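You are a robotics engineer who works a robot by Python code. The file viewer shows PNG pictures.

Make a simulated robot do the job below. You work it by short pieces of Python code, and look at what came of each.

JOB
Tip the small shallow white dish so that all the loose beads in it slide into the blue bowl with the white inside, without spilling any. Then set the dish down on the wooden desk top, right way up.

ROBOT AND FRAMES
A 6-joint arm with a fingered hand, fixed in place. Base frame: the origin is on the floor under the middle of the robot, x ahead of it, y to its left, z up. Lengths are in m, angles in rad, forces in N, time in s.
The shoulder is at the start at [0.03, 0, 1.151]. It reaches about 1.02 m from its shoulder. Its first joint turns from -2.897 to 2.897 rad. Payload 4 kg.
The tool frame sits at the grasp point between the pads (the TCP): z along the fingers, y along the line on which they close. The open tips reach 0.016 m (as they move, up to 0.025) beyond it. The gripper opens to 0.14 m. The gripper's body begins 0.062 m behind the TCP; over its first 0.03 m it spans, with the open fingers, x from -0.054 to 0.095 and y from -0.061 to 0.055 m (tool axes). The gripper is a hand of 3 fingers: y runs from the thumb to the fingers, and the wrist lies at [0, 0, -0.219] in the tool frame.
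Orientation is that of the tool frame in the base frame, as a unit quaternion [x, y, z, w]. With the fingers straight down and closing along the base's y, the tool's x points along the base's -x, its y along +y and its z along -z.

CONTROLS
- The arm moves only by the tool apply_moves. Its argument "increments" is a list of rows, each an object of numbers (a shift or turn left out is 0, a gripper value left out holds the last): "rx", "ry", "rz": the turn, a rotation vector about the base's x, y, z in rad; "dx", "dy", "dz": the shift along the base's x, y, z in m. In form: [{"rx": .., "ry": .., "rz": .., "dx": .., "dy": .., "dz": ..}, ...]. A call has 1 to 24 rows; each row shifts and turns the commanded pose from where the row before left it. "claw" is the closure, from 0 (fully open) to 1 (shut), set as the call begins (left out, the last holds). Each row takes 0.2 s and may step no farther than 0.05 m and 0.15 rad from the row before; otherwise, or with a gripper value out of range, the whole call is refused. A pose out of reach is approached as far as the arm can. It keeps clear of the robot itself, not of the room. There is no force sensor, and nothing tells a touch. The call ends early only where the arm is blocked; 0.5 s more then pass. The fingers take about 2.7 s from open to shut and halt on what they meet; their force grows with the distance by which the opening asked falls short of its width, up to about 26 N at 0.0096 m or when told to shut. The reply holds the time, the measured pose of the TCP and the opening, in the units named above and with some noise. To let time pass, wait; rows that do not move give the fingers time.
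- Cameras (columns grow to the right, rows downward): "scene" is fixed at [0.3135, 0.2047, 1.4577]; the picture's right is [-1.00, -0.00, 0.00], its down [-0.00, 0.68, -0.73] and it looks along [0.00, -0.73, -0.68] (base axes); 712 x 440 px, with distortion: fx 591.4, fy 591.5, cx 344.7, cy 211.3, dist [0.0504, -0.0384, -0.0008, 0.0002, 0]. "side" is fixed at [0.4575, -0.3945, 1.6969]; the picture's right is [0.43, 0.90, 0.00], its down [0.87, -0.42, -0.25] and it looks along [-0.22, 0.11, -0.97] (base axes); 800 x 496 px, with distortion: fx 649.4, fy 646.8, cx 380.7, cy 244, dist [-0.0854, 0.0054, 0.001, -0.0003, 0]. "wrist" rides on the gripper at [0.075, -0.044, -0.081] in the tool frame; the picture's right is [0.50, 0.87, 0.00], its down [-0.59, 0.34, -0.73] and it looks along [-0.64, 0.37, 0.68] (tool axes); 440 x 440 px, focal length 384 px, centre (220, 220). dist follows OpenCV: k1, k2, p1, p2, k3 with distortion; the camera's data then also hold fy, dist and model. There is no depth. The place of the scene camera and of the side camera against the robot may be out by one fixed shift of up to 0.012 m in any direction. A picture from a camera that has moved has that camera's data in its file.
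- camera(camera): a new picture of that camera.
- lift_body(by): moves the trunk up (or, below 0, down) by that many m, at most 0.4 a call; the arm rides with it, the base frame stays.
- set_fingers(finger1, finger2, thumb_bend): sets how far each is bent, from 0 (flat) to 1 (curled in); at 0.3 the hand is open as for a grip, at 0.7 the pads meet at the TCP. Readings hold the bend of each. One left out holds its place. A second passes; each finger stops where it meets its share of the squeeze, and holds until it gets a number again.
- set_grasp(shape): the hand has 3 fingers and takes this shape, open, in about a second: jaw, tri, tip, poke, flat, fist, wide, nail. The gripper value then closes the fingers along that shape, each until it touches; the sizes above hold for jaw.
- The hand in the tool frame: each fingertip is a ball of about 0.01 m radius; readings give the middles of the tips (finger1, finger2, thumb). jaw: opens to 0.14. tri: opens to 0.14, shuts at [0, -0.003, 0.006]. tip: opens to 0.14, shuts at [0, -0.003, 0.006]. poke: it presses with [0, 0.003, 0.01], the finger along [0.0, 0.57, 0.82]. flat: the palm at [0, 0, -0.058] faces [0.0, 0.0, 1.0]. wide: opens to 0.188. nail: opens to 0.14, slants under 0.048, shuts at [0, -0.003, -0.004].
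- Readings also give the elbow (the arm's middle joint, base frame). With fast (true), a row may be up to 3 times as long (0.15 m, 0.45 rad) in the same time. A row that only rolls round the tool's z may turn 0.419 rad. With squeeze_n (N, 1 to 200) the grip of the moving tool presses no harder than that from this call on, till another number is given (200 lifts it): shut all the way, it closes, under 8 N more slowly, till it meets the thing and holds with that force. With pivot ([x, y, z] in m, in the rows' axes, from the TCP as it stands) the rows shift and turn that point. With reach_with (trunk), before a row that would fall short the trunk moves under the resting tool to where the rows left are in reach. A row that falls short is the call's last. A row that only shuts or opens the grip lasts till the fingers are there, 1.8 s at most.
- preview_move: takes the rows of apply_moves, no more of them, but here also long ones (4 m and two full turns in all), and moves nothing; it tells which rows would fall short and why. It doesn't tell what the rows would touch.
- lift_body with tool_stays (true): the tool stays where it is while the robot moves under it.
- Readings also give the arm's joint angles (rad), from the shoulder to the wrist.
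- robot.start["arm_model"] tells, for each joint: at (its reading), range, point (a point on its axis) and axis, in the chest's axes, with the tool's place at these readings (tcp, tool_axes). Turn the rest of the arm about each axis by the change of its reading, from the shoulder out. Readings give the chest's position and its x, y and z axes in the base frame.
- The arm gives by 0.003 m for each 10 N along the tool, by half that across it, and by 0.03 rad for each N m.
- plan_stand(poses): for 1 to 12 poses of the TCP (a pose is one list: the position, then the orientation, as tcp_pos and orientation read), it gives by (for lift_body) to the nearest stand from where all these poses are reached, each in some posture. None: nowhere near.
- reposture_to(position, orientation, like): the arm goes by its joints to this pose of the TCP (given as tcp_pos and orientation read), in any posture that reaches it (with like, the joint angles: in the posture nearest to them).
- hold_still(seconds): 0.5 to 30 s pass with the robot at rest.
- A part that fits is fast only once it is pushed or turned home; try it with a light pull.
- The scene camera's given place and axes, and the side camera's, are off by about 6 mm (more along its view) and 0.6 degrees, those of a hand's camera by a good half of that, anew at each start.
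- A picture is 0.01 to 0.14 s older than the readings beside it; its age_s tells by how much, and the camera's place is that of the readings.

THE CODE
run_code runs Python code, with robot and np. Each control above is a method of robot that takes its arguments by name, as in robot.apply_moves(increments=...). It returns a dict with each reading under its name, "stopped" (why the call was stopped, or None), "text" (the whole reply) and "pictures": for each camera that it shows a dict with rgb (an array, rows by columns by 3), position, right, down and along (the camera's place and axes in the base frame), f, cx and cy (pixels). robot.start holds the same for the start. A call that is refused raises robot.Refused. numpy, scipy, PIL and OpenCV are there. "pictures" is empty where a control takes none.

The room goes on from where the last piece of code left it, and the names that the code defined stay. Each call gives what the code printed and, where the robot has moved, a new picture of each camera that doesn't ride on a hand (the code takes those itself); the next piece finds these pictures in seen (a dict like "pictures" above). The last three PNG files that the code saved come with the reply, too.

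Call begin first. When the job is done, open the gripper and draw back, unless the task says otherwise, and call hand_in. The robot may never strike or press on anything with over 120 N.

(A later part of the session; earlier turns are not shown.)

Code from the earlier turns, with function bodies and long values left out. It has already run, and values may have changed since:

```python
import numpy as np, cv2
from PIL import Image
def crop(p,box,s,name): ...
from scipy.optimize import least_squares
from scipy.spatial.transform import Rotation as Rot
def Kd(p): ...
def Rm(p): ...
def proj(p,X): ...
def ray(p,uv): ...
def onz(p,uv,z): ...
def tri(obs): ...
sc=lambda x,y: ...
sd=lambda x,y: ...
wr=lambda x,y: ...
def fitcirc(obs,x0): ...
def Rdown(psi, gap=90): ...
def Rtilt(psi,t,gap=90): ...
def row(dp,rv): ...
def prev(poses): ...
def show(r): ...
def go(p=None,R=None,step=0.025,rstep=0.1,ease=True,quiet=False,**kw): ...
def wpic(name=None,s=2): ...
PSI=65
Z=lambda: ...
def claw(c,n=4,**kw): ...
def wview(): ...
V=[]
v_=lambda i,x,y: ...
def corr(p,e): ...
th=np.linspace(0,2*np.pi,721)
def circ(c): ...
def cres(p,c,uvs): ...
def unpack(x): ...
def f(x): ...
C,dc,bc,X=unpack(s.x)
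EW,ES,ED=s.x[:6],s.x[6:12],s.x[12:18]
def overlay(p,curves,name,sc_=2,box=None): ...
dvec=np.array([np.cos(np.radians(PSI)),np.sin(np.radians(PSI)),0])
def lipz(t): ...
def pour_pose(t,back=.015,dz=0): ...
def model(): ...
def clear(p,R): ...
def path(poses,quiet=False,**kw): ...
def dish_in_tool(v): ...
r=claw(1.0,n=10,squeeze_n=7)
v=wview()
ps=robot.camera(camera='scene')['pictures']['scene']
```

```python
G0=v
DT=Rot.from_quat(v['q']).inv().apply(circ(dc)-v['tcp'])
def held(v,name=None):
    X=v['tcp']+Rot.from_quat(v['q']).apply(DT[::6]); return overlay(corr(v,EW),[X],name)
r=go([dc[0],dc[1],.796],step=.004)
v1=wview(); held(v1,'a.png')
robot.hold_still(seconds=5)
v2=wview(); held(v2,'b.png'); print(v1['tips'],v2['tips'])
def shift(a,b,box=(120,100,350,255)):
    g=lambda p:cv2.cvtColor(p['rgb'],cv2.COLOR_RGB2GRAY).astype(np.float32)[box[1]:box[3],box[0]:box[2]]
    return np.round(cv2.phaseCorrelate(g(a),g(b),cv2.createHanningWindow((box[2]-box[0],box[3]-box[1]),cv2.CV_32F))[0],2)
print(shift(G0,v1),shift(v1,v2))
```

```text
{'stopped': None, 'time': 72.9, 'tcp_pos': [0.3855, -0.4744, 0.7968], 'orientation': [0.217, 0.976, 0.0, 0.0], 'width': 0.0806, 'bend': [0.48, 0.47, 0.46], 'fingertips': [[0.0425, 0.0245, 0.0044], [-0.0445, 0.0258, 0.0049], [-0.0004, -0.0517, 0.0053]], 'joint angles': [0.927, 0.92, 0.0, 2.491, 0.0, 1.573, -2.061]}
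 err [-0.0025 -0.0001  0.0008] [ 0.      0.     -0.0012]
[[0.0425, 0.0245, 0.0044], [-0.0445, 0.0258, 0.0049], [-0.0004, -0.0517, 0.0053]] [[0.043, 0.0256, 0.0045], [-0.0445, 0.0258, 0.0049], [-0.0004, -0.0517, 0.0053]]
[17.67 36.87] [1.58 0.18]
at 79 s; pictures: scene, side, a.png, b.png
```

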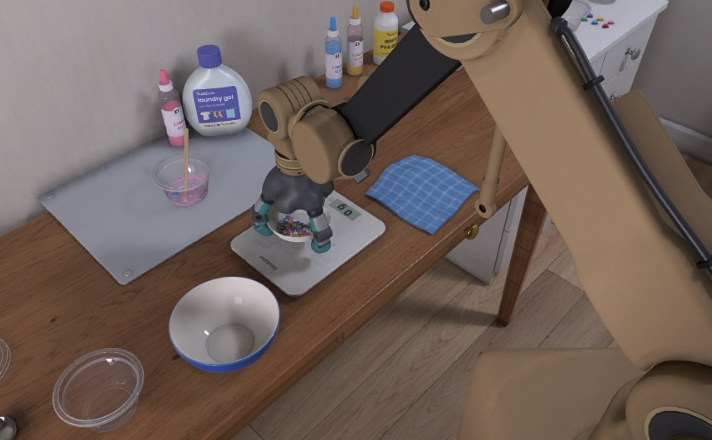

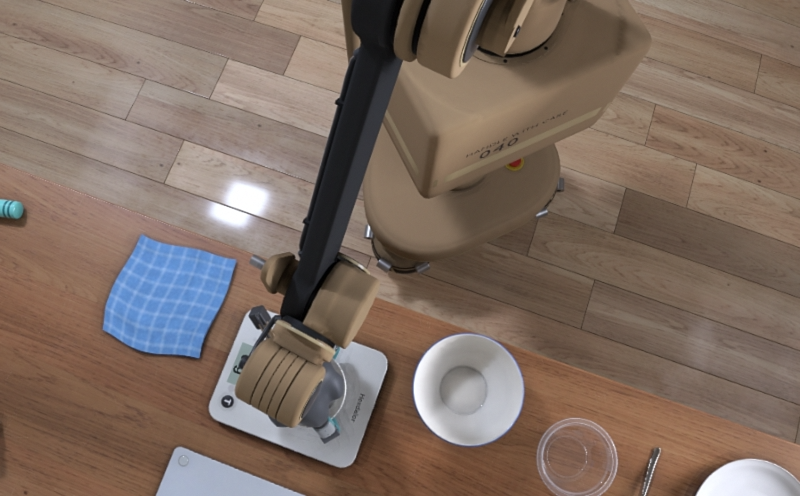

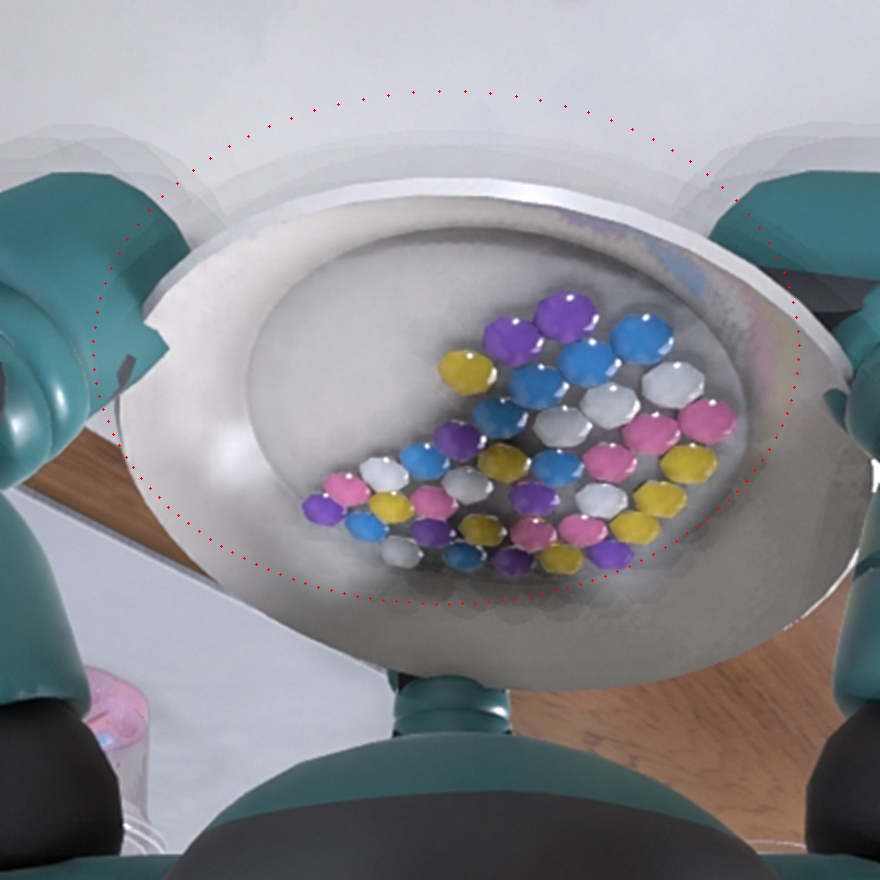

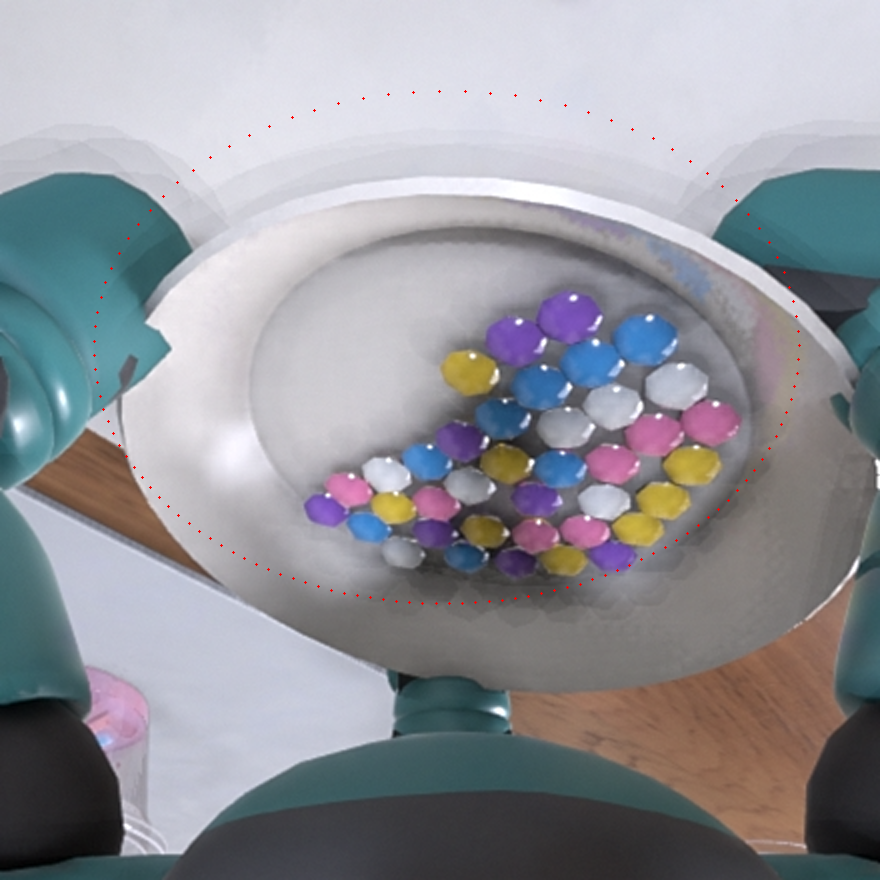

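```python
pa=[(443,298),(546,249),(609,271),(647,346),(629,384),(551,472),(467,484),(362,483),(291,444),(315,421),(429,365),(491,420)]
pb=[(470,373),(570,317),(645,339),(710,422),(692,466),(612,556),(516,563),(404,552),(326,510),(349,489),(462,440),(537,499)]
def toolcam(v):
    p=corr(v,EW); R=Rot.from_quat(v['q']).inv(); q=dict(p)
    q['position']=R.apply(p['position']-v['tcp'])
    for k in('right','down','along'): q[k]=R.apply(p[k])
    return q
TC=toolcam(V[0]); print(TC['position'],toolcam(G0)['position'],toolcam(v2)['position'])
# dish frame: origin at rim centre, axes as the tool's at the grasp (z down)
def fitrim(uvs,x0,extra=None):
    loc=np.c_[.0516*np.cos(th),.0516*np.sin(th),0*th]
    def f(x):
        R=Rot.from_rotvec(x[3:6]); U=proj(TC,x[:3]+R.apply(loc)); out=[]
        for uv in uvs:
            i=np.argmin(np.linalg.norm(U[:-1]-uv,axis=1)); t=U[i+1]-U[i-1 if i else -2]; t/=np.linalg.norm(t); d=uv-U[i]; out.append(d[0]*t[1]-d[1]*t[0])
        if extra is not None: out+=list((proj(TC,x[:3]+R.apply(extra[0]))-extra[1]).ravel())
        else: out.append(x[5]*10)
        return np.array(out)
    s=least_squares(f,x0,x_scale=.001); return s.x,np.abs(s.fun).max()
xa,e=fitrim([wr(*a) for a in [(455,97),(300,130),(170,205),(111,360),(200,530),(390,603),(530,603),(700,535),(804,350),(700,170),(600,116)]],np.zeros(6)); print('at grasp',xa.round(4),e)
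Ra=Rot.from_rotvec(xa[3:]); n=Ra.apply([0,0,1]); vv=ray(TC,[wr(*a) for a in pa]); tt=((xa[:3]+n*.0129-TC['position'])@n)/(vv@n)
BL=Ra.inv().apply(TC['position']+vv*tt[:,None]-xa[:3])
xb,e=fitrim([wr(*a) for a in [(470,177),(300,203),(190,252),(119,410),(215,580),(380,670),(550,692),(720,665),(850,580),(800,303),(650,210)]],xa,(BL,np.array([wr(*a) for a in pb]))); print('now',xb.round(4),e,np.degrees(xb[3:]))
Rb=Rot.from_rotvec(xb[3:])
for a in (30,150,270,90): print(a,(xb[:3]+Rb.apply([.0516*np.cos(np.radians(a)),.0516*np.sin(np.radians(a)),0])).round(4))
robot.hold_still(seconds=5); v3=wview(); print(v3['tips'],shift(v2,v3))
q=dict(TC); q['rgb']=v3['rgb']
overlay(q,[xb[:3]+Rb.apply(np.c_[.0516*np.cos(th),.0516*np.sin(th),0*th][::6])],'a.png')
ps=robot.camera(camera='scene')['pictures']['scene']
crop(ps,(235,165,355,275),8,'b.png')
```

```text
[ 0.07448525 -0.04343204 -0.07906299] [ 0.07336098 -0.04527298 -0.08079456] [ 0.07307282 -0.04447651 -0.0805952 ]
at grasp [-0.0001  0.0022  0.0032 -0.0135 -0.0153 -0.0021] 1.9569689460664719
now [ 0.0012  0.0049 -0.0135 -0.1534  0.0547 -0.1379] 2.839619766146768 [-8.78775154  3.13268835 -7.90129806]
30 [ 0.0488  0.0238 -0.0194]
150 [-0.0396  0.0364 -0.0155]
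270 [-0.0057 -0.0456 -0.0054]
90 [ 0.008   0.0554 -0.0215]
[[0.043, 0.0256, 0.0045], [-0.0445, 0.0258, 0.0049], [-0.0004, -0.0517, 0.0053]] [0.43 0.19]
at 84 s; pictures: scene, side, a.png, b.png
```

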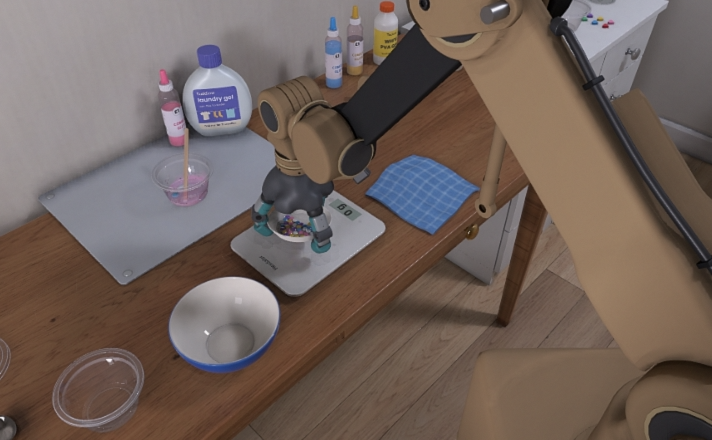

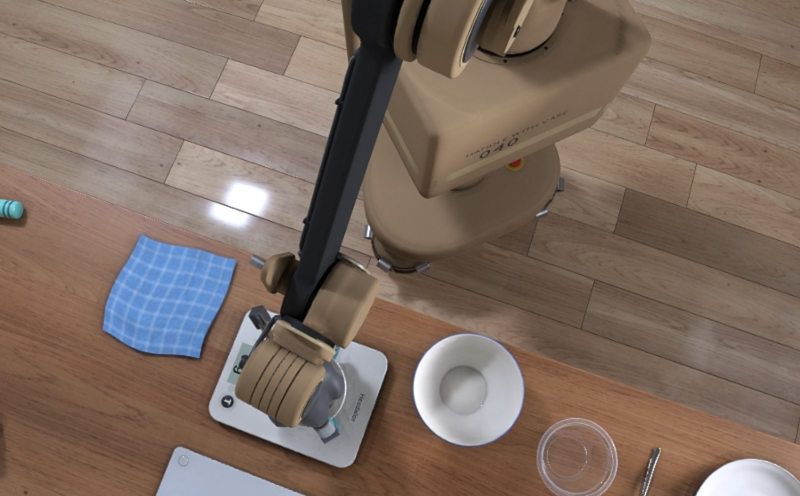

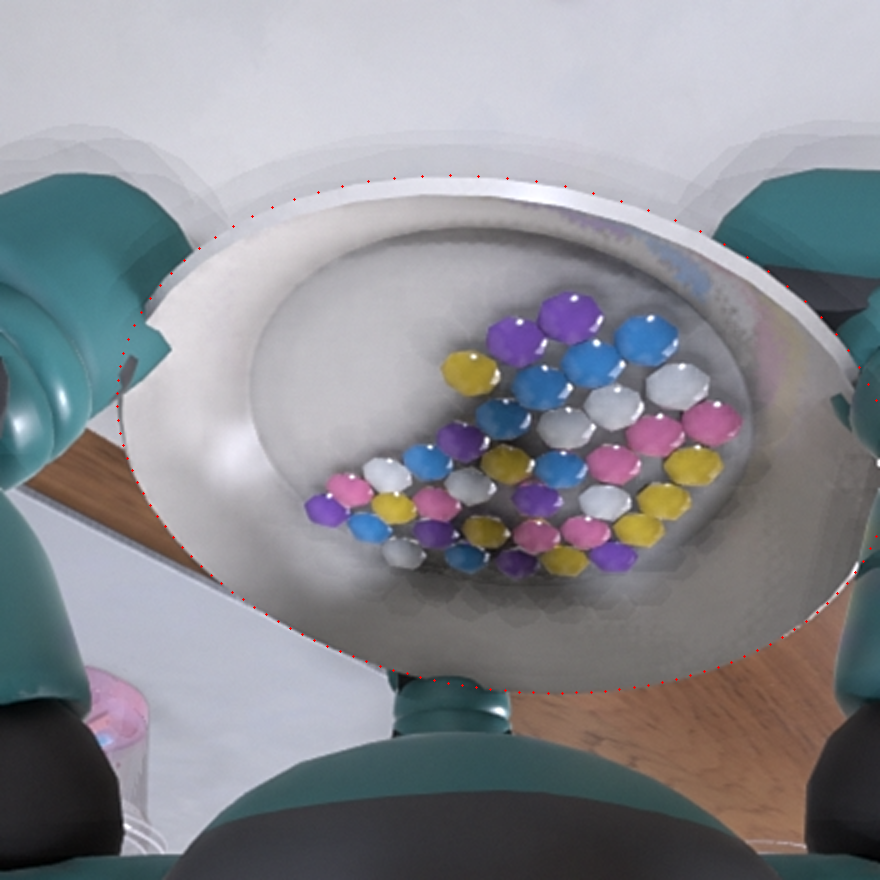

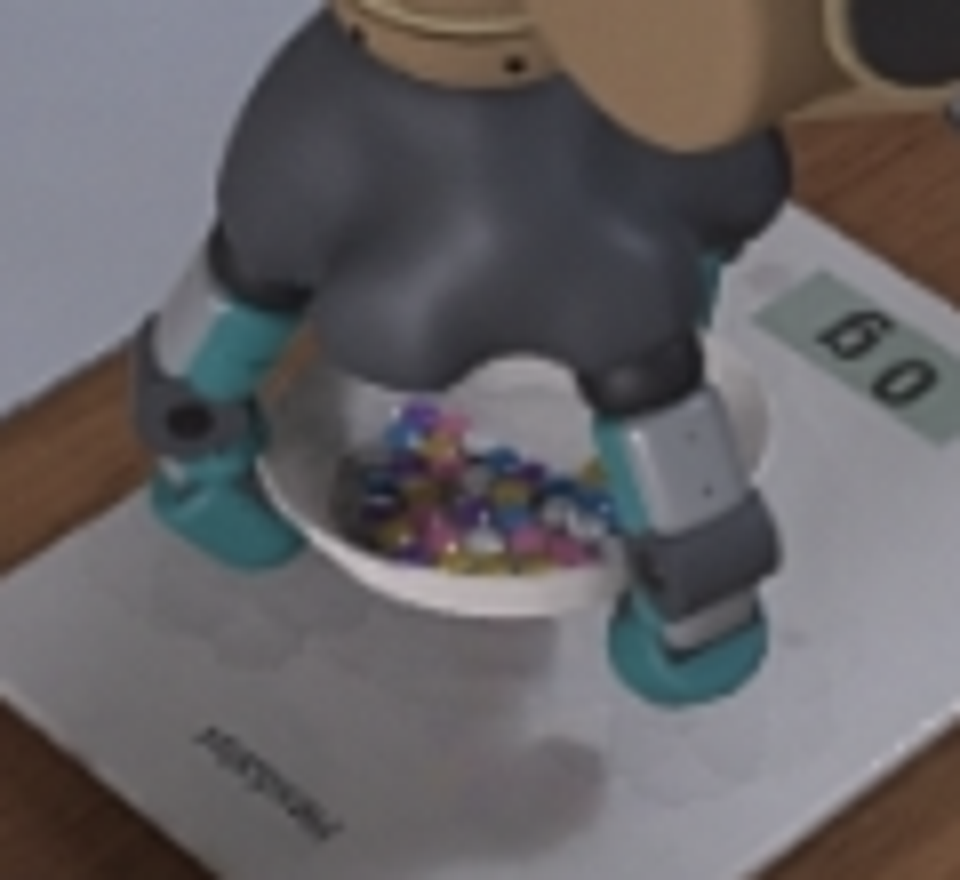

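```python
r=claw(1.0,n=8,squeeze_n=11); show(r)
v4=wview(); print(shift(v3,v4))
robot.hold_still(seconds=4); v5=wview(); print(v5['tips'],shift(v4,v5))
def ov(v,x,name):
    q=dict(TC); q['rgb']=v['rgb']
    return overlay(q,[x[:3]+Rot.from_rotvec(x[3:]).apply(np.c_[.0516*np.cos(th),.0516*np.sin(th),0*th][::6])],name)
ov(v5,xb,'a.png')
cup=[(C['S'],[np.array(a) for a in [(52,398),(100,348),(144,378),(95,426)]]),(C['D'],[np.array(a) for a in [(537,458),(577,418),(618,458)]]),(C['W3'],[wr(*a) for a in [(508,530),(640,442),(745,500),(600,587)]])]
print('cup',fitcirc(cup,[.59,-.15,.8,.05]))
```

```text
{'stopped': None, 'time': 86.5, 'tcp_pos': [0.3855, -0.4744, 0.7968], 'orientation': [0.217, 0.976, 0.0, 0.0], 'width': 0.0788, 'bend': [0.49, 0.47, 0.47], 'fingertips': [[0.0408, 0.0231, 0.0044], [-0.0444, 0.0242, 0.0054], [0.0, -0.0506, 0.0054]], 'joint angles': [0.927, 0.92, 0.0, 2.491, 0.0, 1.571, -2.061]}
[1.6  2.13]
[[0.042, 0.024, 0.0051], [-0.0444, 0.0242, 0.0054], [0.0, -0.0506, 0.0054]] [0.38 0.07]
cup (array([ 0.6253, -0.1867,  0.7962,  0.0549]), np.float64(0.0023))
at 92 s; pictures: scene, side, a.png
```

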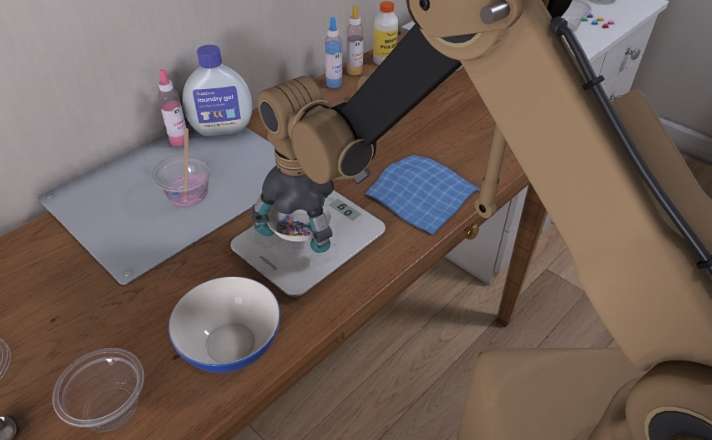

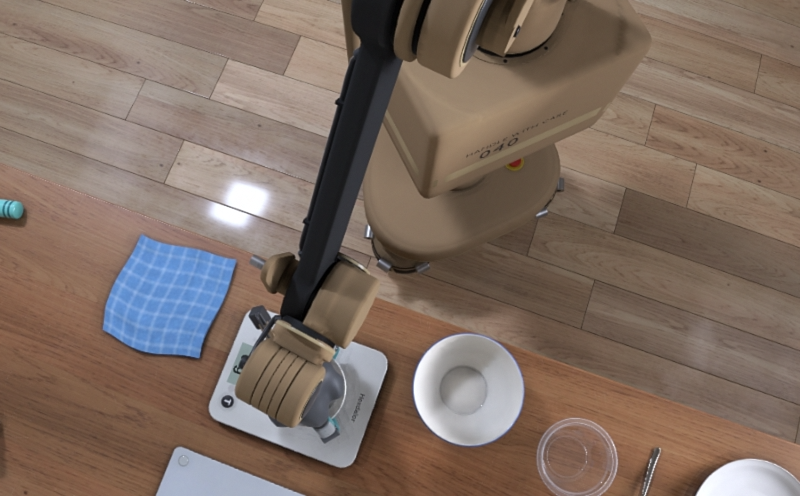

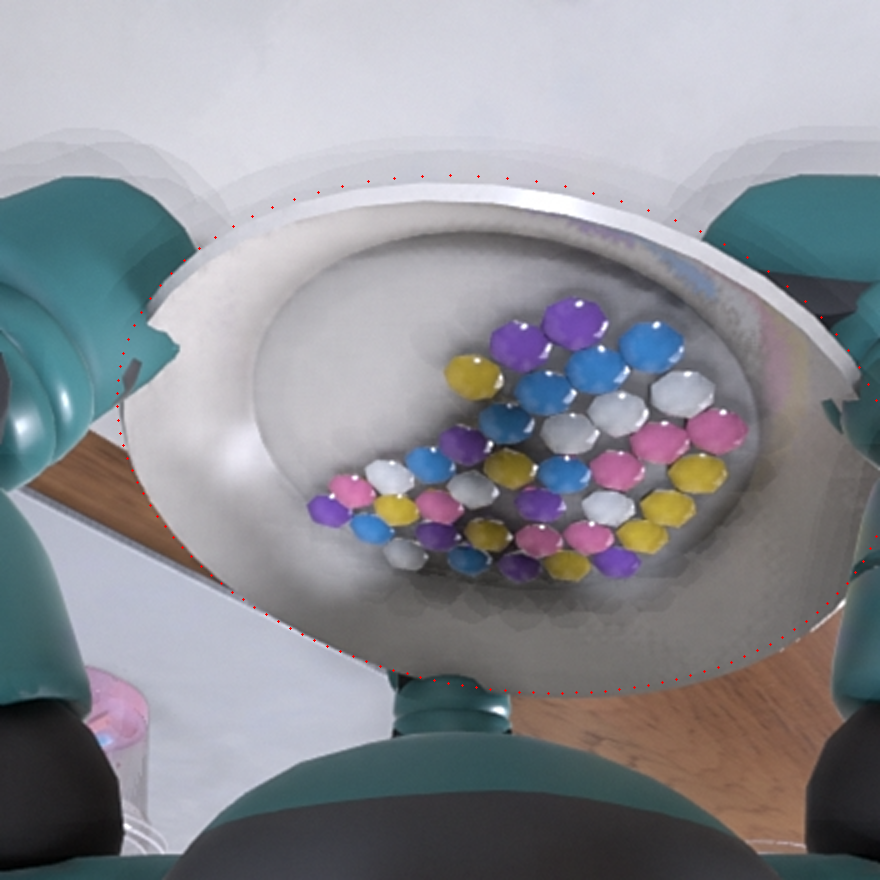

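```python
pc=[(473,376),(575,323),(652,347),(717,430),(698,473),(617,562),(520,567),(406,555),(329,511),(352,491),(464,444),(540,504)]
xc,e=fitrim([wr(*a) for a in [(470,183),(300,208),(192,258),(123,410),(225,585),(380,670),(560,698),(720,673),(840,603),(800,317),(650,219)]],xb,(BL,np.array([wr(*a) for a in pc]))); print('now',xc.round(4),e,np.degrees(xc[3:]))
Rb=Rot.from_rotvec(xc[3:]); cb=xc[:3]
n=Rb.apply([0,0,1]); g=np.array([np.cos(np.radians(210)),np.sin(np.radians(210)),0]); g-=n*(g@n); g/=np.linalg.norm(g)
RD=Rot.from_matrix(np.c_[np.cross(g,n),g,n])  # dish frame in tool: y = pour direction, z = down
LIP=cb+g*.0516; print('lip in tool',LIP.round(4))
def model():
    S=[]
    for a in (30,150,270):
        u=np.array([np.cos(np.radians(a)),np.sin(np.radians(a)),0])
        P=[u*.051+[0,0,.005],u*.066+[0,0,-.004],u*.069+[0,0,-.027],u*.045+[0,0,-.062]]
        for i in range(3):
            for s_ in np.linspace(0,1,6): S.append(np.r_[P[i]*(1-s_)+P[i+1]*s_,.013])
    for a in np.linspace(0,2*np.pi,60):
        for z in np.linspace(-.058,-.109,8): S.append([.058*np.cos(a),.058*np.sin(a),z,0])
        for rr,z in [(.0516,0),(.046,.01),(.04,.02),(.03,.02),(.02,.02),(.01,.02)]: S.append(np.r_[cb+RD.apply([rr*np.cos(a),rr*np.sin(a),z]),0])
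    return np.array(S)
MS=model()
def pose_at(t,z,back=.018):
    R=Rtilt(PSI,t)*RD.inv(); L=np.array([bc[0],bc[1],z])-dvec*back
    return L-R.apply(LIP),R
for t in range(0,101,10):
    for z in np.arange(.87,.80,-.001):
        if clear(*pose_at(t,z))[0]<.008: break
    p,R=pose_at(t,z+.001); print(t,round(z+.001,3),p.round(3),'wrist',(p+R.apply([0,0,-.219])).round(3),clear(p,R)[1])
def pour_pose(t,dz=0): return pose_at(t,np.interp(t,[0,10,20,30,40,50,60,70,80,90,100],[.848,.842,.836,.831,.826,.821,.819,.819,.82,.825,.838])+dz)
print([clear(*pour_pose(t))[0] for t in range(0,101,5)])
print(prev([([dc[0],dc[1],.86],Rdown(psi)) for psi in (65,-15,-95,-175)]+[pour_pose(t) for t in range(0,101,10)])['text'])
```

```text
now [ 0.001   0.0053 -0.0141 -0.17    0.0682 -0.138 ] 4.594756880481194 [-9.73893203  3.9060483  -7.90526497]
lip in tool [-0.0436 -0.0195 -0.0063]
0 0.841 [ 0.457 -0.338  0.828] wrist [ 0.423 -0.358  1.043] [-0.044  0.025  0.005  0.013]
10 0.84 [ 0.456 -0.34   0.835] wrist [ 0.438 -0.325  1.053] [-0.044  0.025  0.005  0.013]
20 0.838 [ 0.456 -0.34   0.842] wrist [ 0.454 -0.291  1.055] [-0.044  0.025  0.005  0.013]
30 0.834 [ 0.457 -0.338  0.846] wrist [ 0.47  -0.257  1.049] [-0.044  0.025  0.005  0.013]
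40 0.83 [ 0.458 -0.336  0.85 ] wrist [ 0.485 -0.224  1.036] [-0.044  0.025  0.005  0.013]
50 0.827 [ 0.46  -0.332  0.854] wrist [ 0.5   -0.192  1.018] [-0.057  0.033 -0.004  0.013]
60 0.824 [ 0.462 -0.327  0.857] wrist [ 0.513 -0.164  0.994] [-0.057  0.033 -0.004  0.013]
70 0.821 [ 0.465 -0.322  0.86 ] wrist [ 0.525 -0.139  0.964] [-0.057  0.033 -0.004  0.013]
80 0.818 [ 0.468 -0.315  0.861] wrist [ 0.534 -0.119  0.931] [-0.057  0.033 -0.004  0.013]
90 0.817 [ 0.471 -0.308  0.863] wrist [ 0.541 -0.103  0.896] [-0.051 -0.027 -0.094  0.   ]
100 0.832 [ 0.474 -0.301  0.88 ] wrist [ 0.546 -0.094  0.875] [-0.048 -0.032 -0.094  0.   ]
[np.float64(0.0127), np.float64(0.0111), np.float64(0.0096), np.float64(0.0083), np.float64(0.0071), np.float64(0.0064), np.float64(0.0059), np.float64(0.0055), np.float64(0.0051), np.float64(0.0043), np.float64(0.0035), np.float64(0.0039), np.float64(0.0043), np.float64(0.0056), np.float64(0.0068), np.float64(0.0085), np.float64(0.01), np.float64(0.0133), np.float64(0.0161), np.float64(0.0149), np.float64(0.0138)]
every row is in reach
fingertips at the last pose, as now bent (base frame): [[0.473, -0.303, 0.935], [0.431, -0.291, 0.861], [0.513, -0.319, 0.861]]
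at 92 s; pictures: scene, side
```

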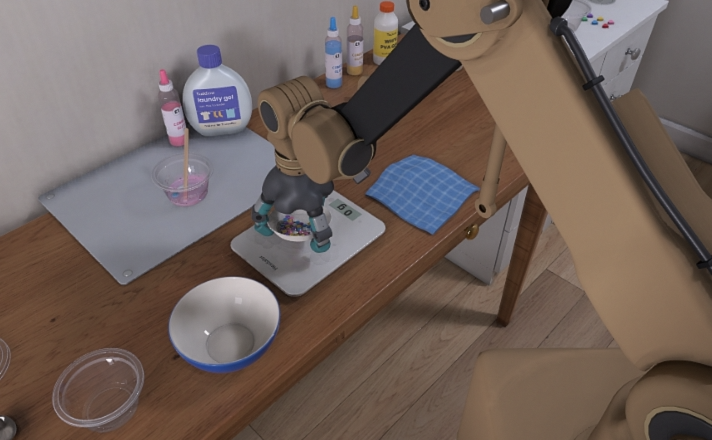

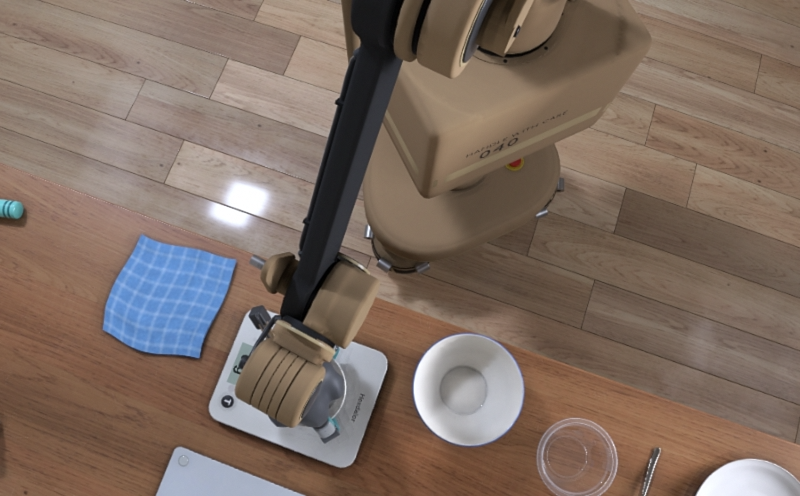

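```python
def pour_pose(t,dz=0): return pose_at(t,np.interp(t,[0,10,20,30,40,50,60,70,80,90,100],[.848,.843,.839,.835,.831,.828,.825,.822,.820,.821,.835])+dz)
go([dc[0],dc[1],.85],step=.01,quiet=True)
go(None,Rdown(-55),rstep=.14,quiet=True)
go(None,Rdown(-175),rstep=.14)
p,R=pour_pose(0,dz=.012)
go([dc[0],dc[1],p[2]],R,rstep=.04,quiet=True)
go(p,R,step=.015,quiet=True)
r=go(*pour_pose(0),step=.008)
v6=wview(); ov(v6,xc,'a.png'); print(shift(v5,v6))
```

```text
{'stopped': None, 'time': 104.0, 'tcp_pos': [0.3872, -0.4718, 0.8511], 'orientation': [0.74, -0.673, 0.001, -0.001], 'width': 0.079, 'bend': [0.49, 0.48, 0.47], 'fingertips': [[0.0411, 0.0245, 0.0051], [-0.0444, 0.0242, 0.0054], [0.0, -0.0506, 0.0054]], 'joint angles': [0.923, 0.806, 0.0, 2.389, 0.0, 1.569, 2.124]}
 err [-0.0008  0.0025  0.0011] [ 0.0001 -0.0028  0.0075]
{'stopped': None, 'time': 110.9, 'tcp_pos': [0.4563, -0.3374, 0.8354], 'orientation': [0.732, -0.676, 0.027, -0.086], 'width': 0.0786, 'bend': [0.49, 0.48, 0.47], 'fingertips': [[0.0407, 0.0227, 0.005], [-0.0434, 0.0248, 0.0048], [0.0, -0.0506, 0.0054]], 'joint angles': [0.74, 0.742, 0.0, 2.56, 0.171, 1.517, 2.318]}
 err [-0.0006  0.0008  0.0003] [-0.0027  0.0014 -0.0001]
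[1.35 2.07]
at 111 s; pictures: scene, side, a.png
```

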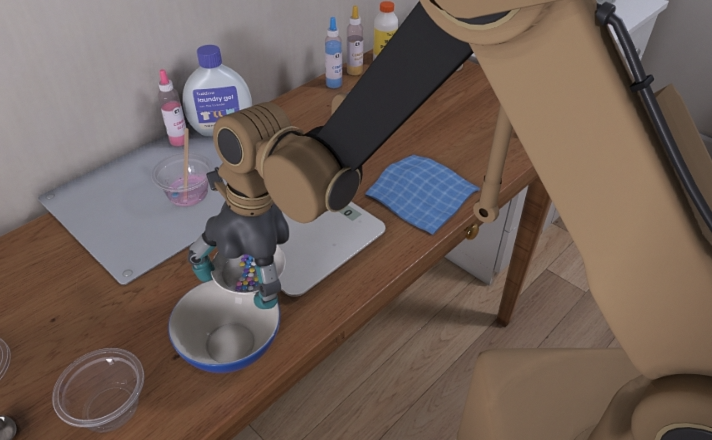

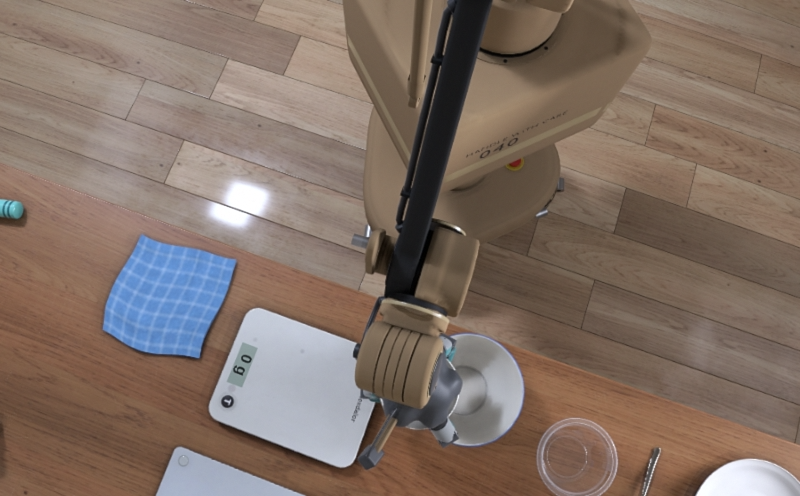

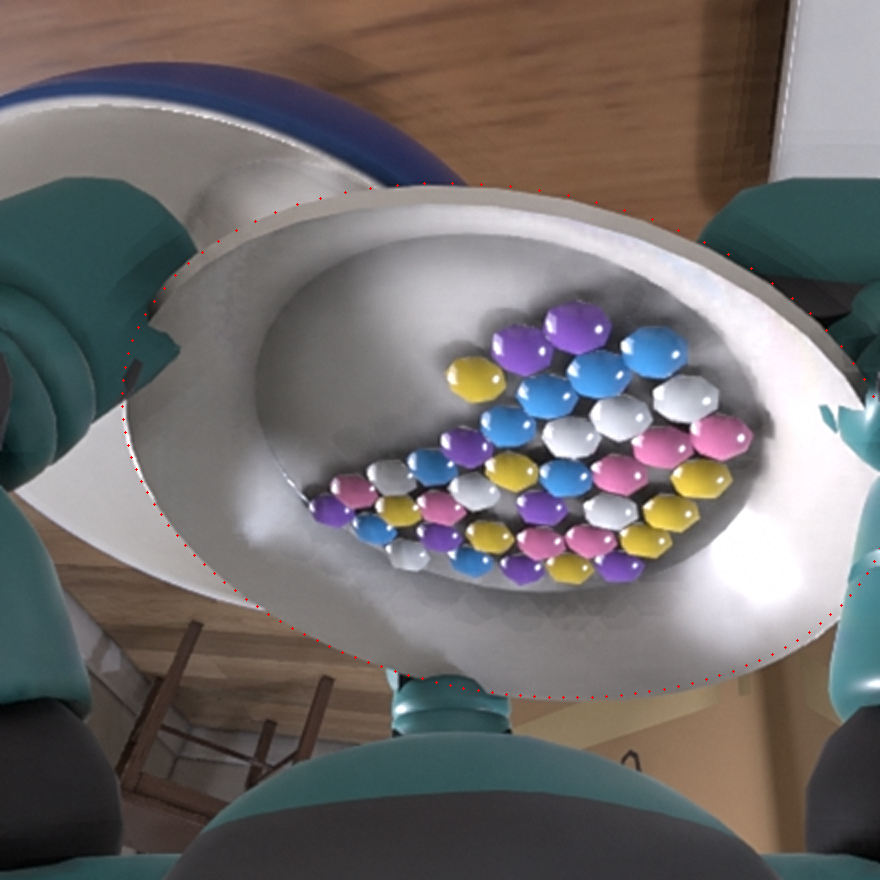

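```python
T=0
def tilt(t1,rate=1.0,dz=0):
    global T
    n=int(np.ceil(abs(t1-T)/rate)); r=path([pour_pose(t,dz) for t in np.linspace(T,t1,n+1)[1:]]); T=t1; return r
ims=[]
for t in (16,24,30,36):
    tilt(t,1.0); ims.append(wview())
def sheet(vs,name):
    a=[v['rgb'] for v in vs]
    while len(a)<4: a.append(np.zeros_like(a[0]))
    Image.fromarray(np.vstack([np.hstack(a[:2]),np.hstack(a[2:4])])).resize((1100,1100),Image.BICUBIC).save(name)
sheet(ims,'a.png'); ov(ims[-1],xc,'b.png');
```

```text
t 115.1 err [-0.     -0.0003  0.0004] [0.0013 0.0004 0.0026] [0.63, 0.705, 0.0, 2.574, -0.106, 1.443, 2.419] 0.0785
t 117.7 err [-0.0003  0.0014 -0.0014] [-0.0019  0.0052  0.0038] [0.569, 0.705, 0.0, 2.595, -0.257, 1.433, 2.484] 0.0785
t 119.9 err [-0.      0.0007  0.0002] [-0.0038 -0.0001  0.0073] [0.525, 0.707, 0.0, 2.609, -0.367, 1.431, 2.531] 0.0785
t 122.2 err [-0.0002  0.002  -0.0007] [-0.0039 -0.0007  0.0045] [0.482, 0.726, 0.0, 2.632, -0.475, 1.442, 2.574] 0.0785
at 123 s; pictures: scene, side, a.png, b.png
```

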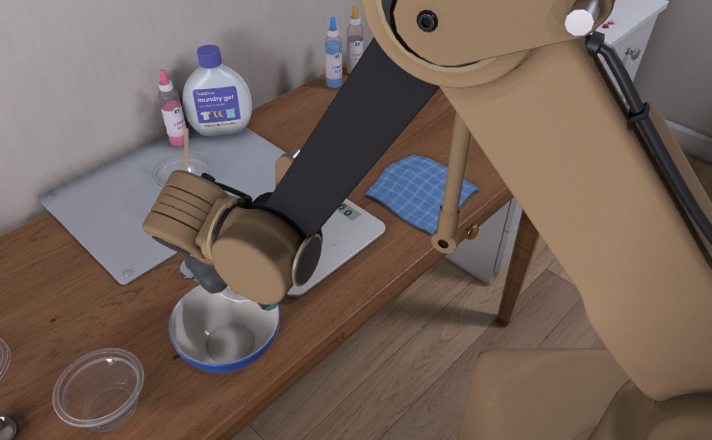

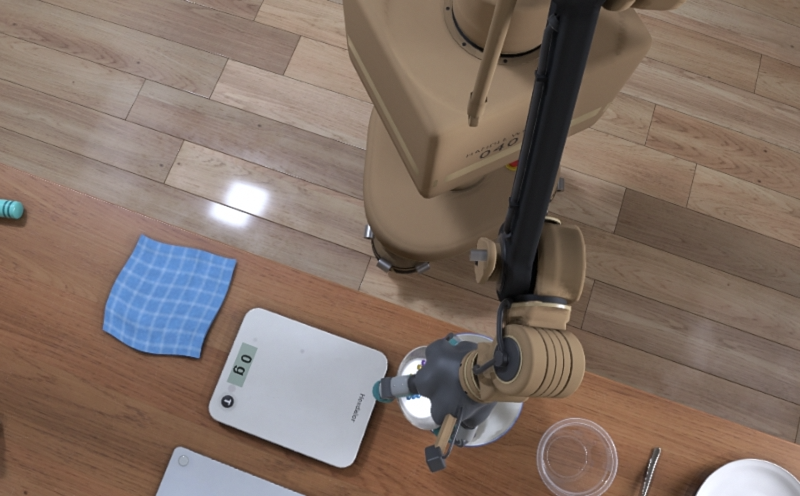

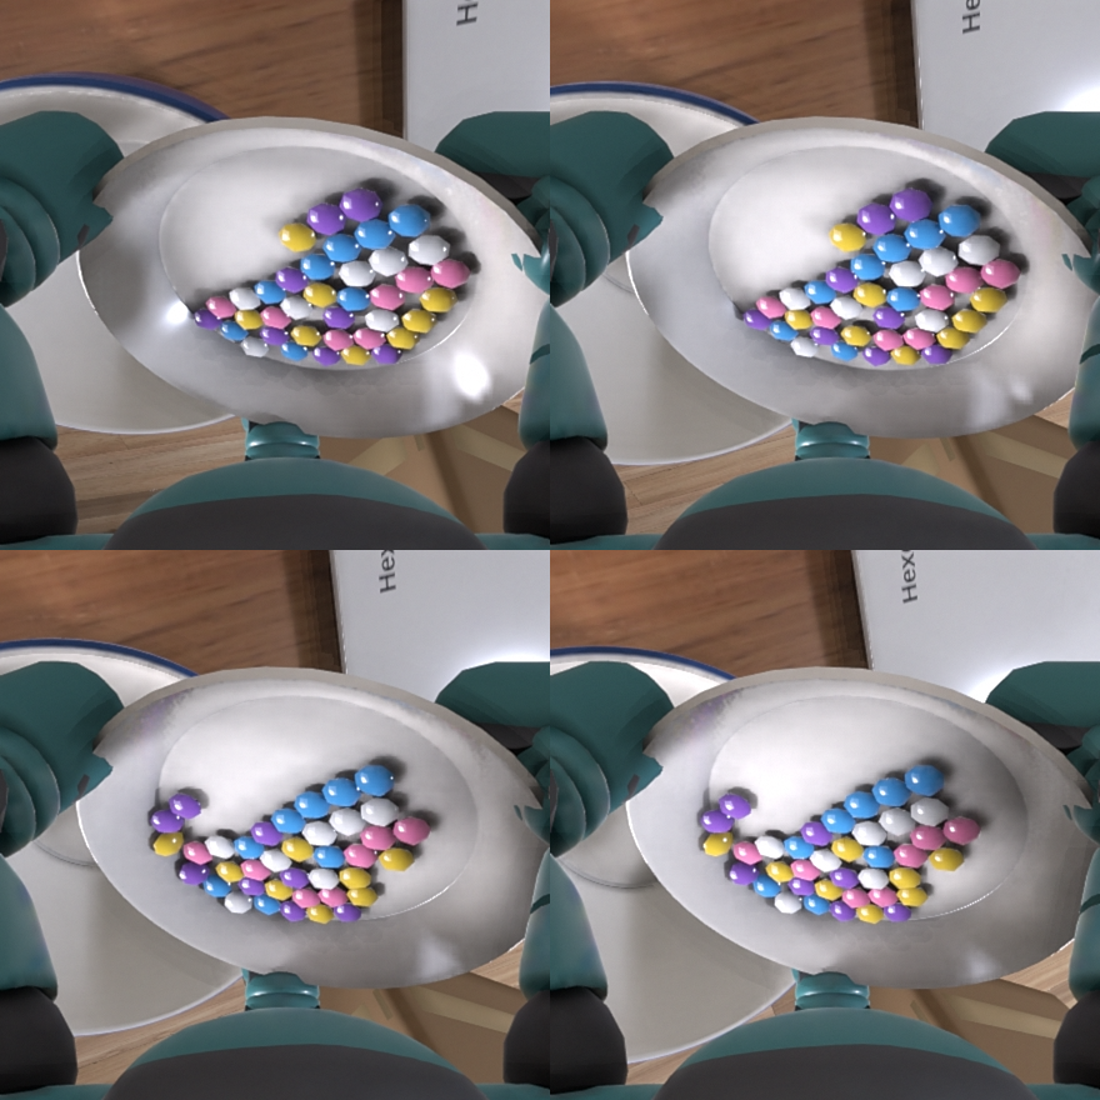

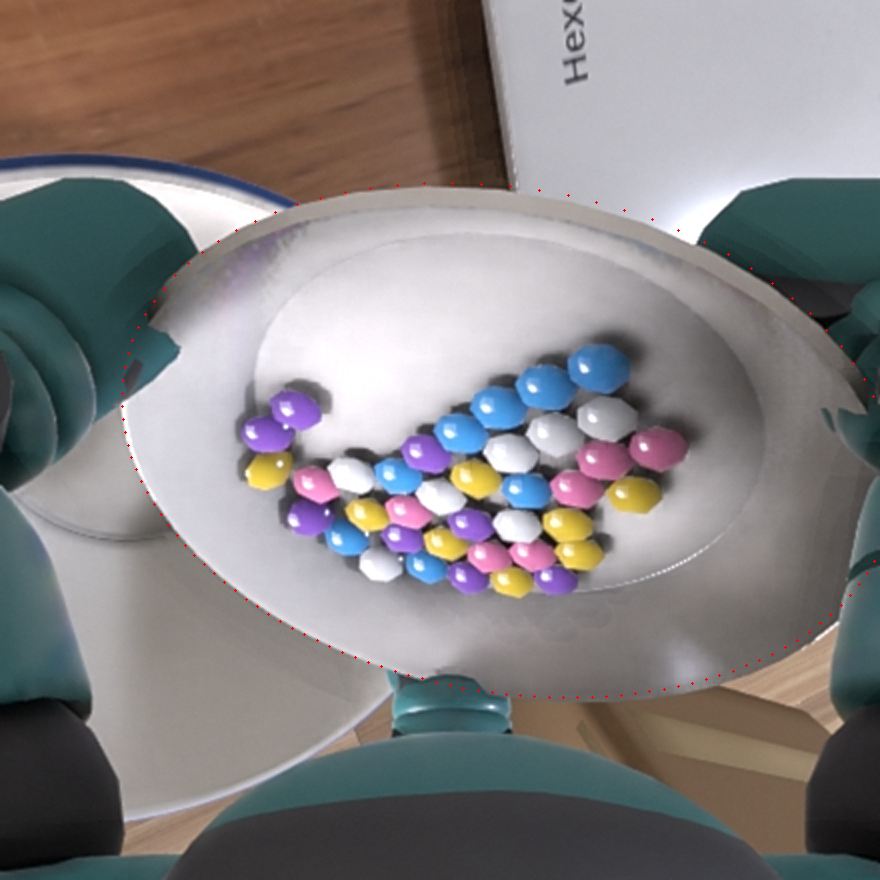

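```python
ims=[]
for t in (42,48,54,60):
    tilt(t,.6); ims.append(wview())
sheet(ims,'a.png'); ov(ims[-1],xc,'b.png');
```

```text
t 125.3 err [ 0.0001  0.0013 -0.0022] [-0.0018  0.0072  0.004 ] [0.438, 0.752, 0.0, 2.653, -0.585, 1.468, 2.611] 0.0785
t 128.4 err [-0.0006  0.0015  0.0001] [-0.0017 -0.0008  0.004 ] [0.4, 0.775, 0.0, 2.677, -0.691, 1.485, 2.644] 0.0784
t 131.4 err [ 0.0005  0.0011 -0.0004] [-0.002 -0.003  0.006] [0.361, 0.81, 0.0, 2.704, -0.796, 1.515, 2.67] 0.0785
t 134.4 err [-0.001   0.0004  0.0003] [-0.0035  0.0023  0.0055] [0.326, 0.855, 0.0, 2.733, -0.902, 1.55, 2.683] 0.0785
at 135 s; pictures: scene, side, a.png, b.png
```

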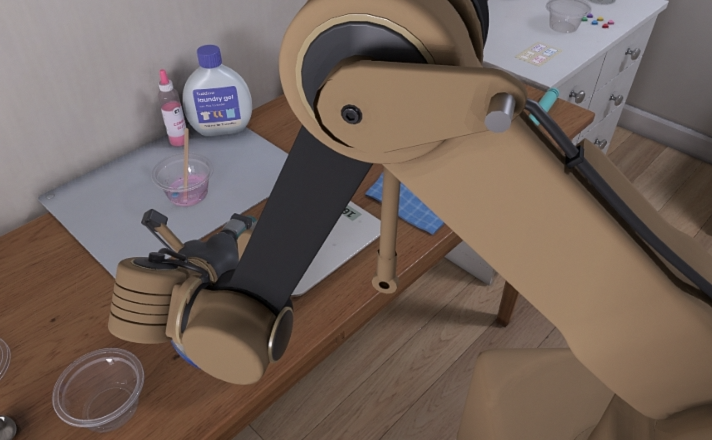

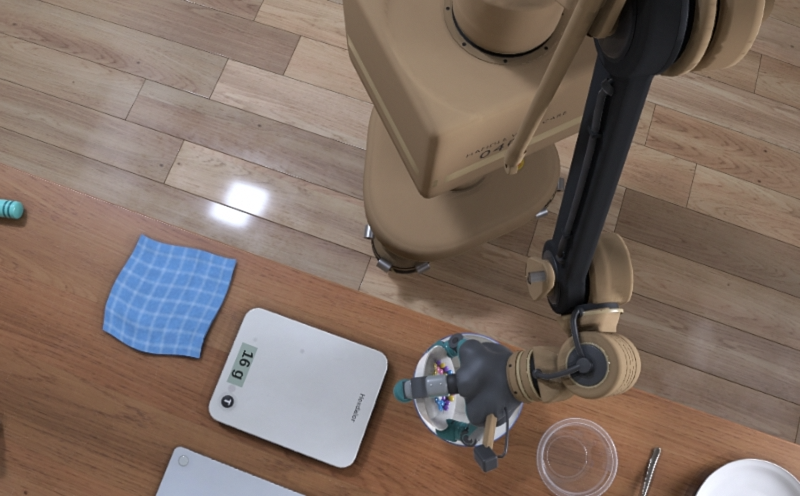

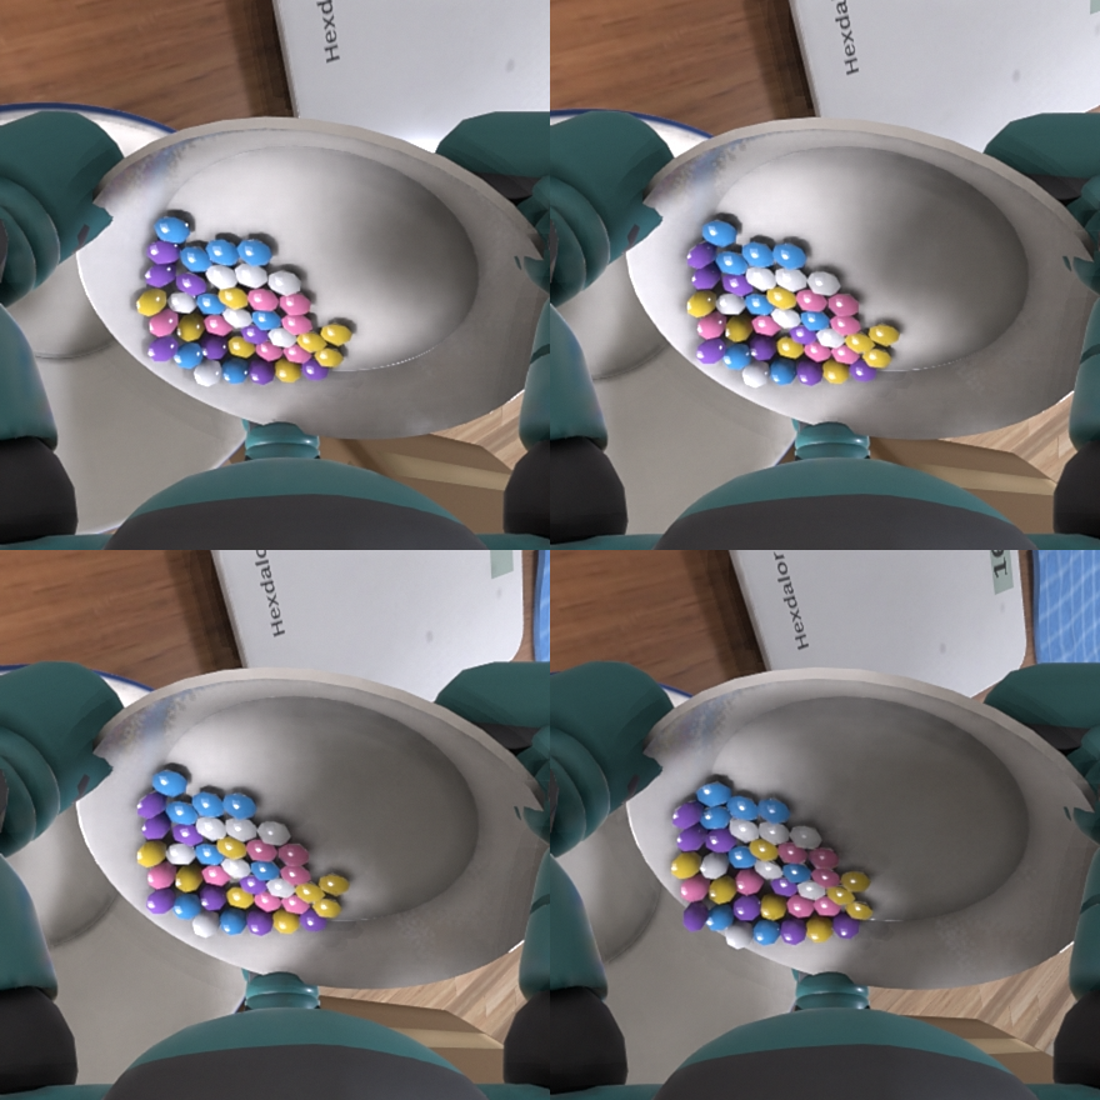

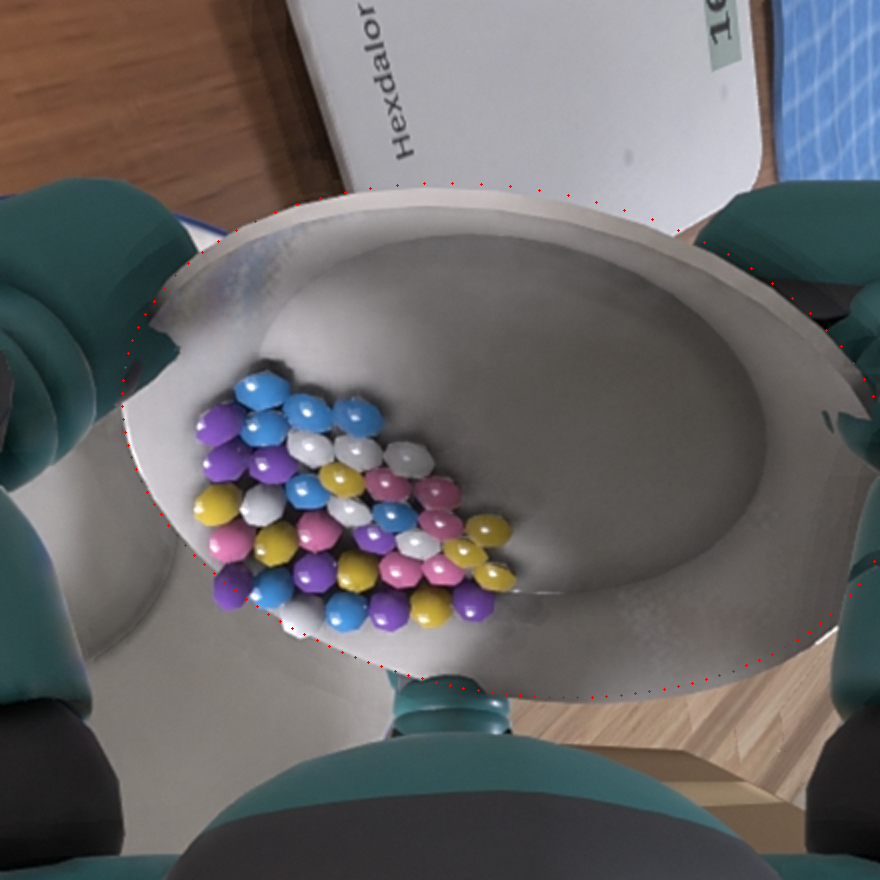

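```python
ims=[]
for t in (63,66,69,72):
    tilt(t,.3); ims.append(wview())
sheet(ims,'a.png')
pd=robot.camera(camera='side')['pictures']['side']; crop(pd,(190,290,630,496),2.6,'b.png')
```

```text
t 137.8 err [-0.0009  0.0006 -0.0009] [ 0.0002 -0.0016  0.0068] [0.309, 0.873, 0.0, 2.747, -0.951, 1.564, 2.69] 0.0784
t 140.8 err [-0.0004  0.0022 -0.0008] [0.001  0.0058 0.0079] [0.29, 0.901, 0.0, 2.758, -1.005, 1.587, 2.69] 0.0784
t 143.9 err [0.     0.0019 0.0005] [0.0002 0.0019 0.0087] [0.274, 0.923, 0.0, 2.773, -1.056, 1.602, 2.693] 0.0782
t 146.9 err [0.0003 0.0023 0.0008] [-0.0005  0.0071  0.0064] [0.258, 0.951, 0.0, 2.787, -1.112, 1.623, 2.69] 0.0782
at 147 s; pictures: scene, side, a.png, b.png
```

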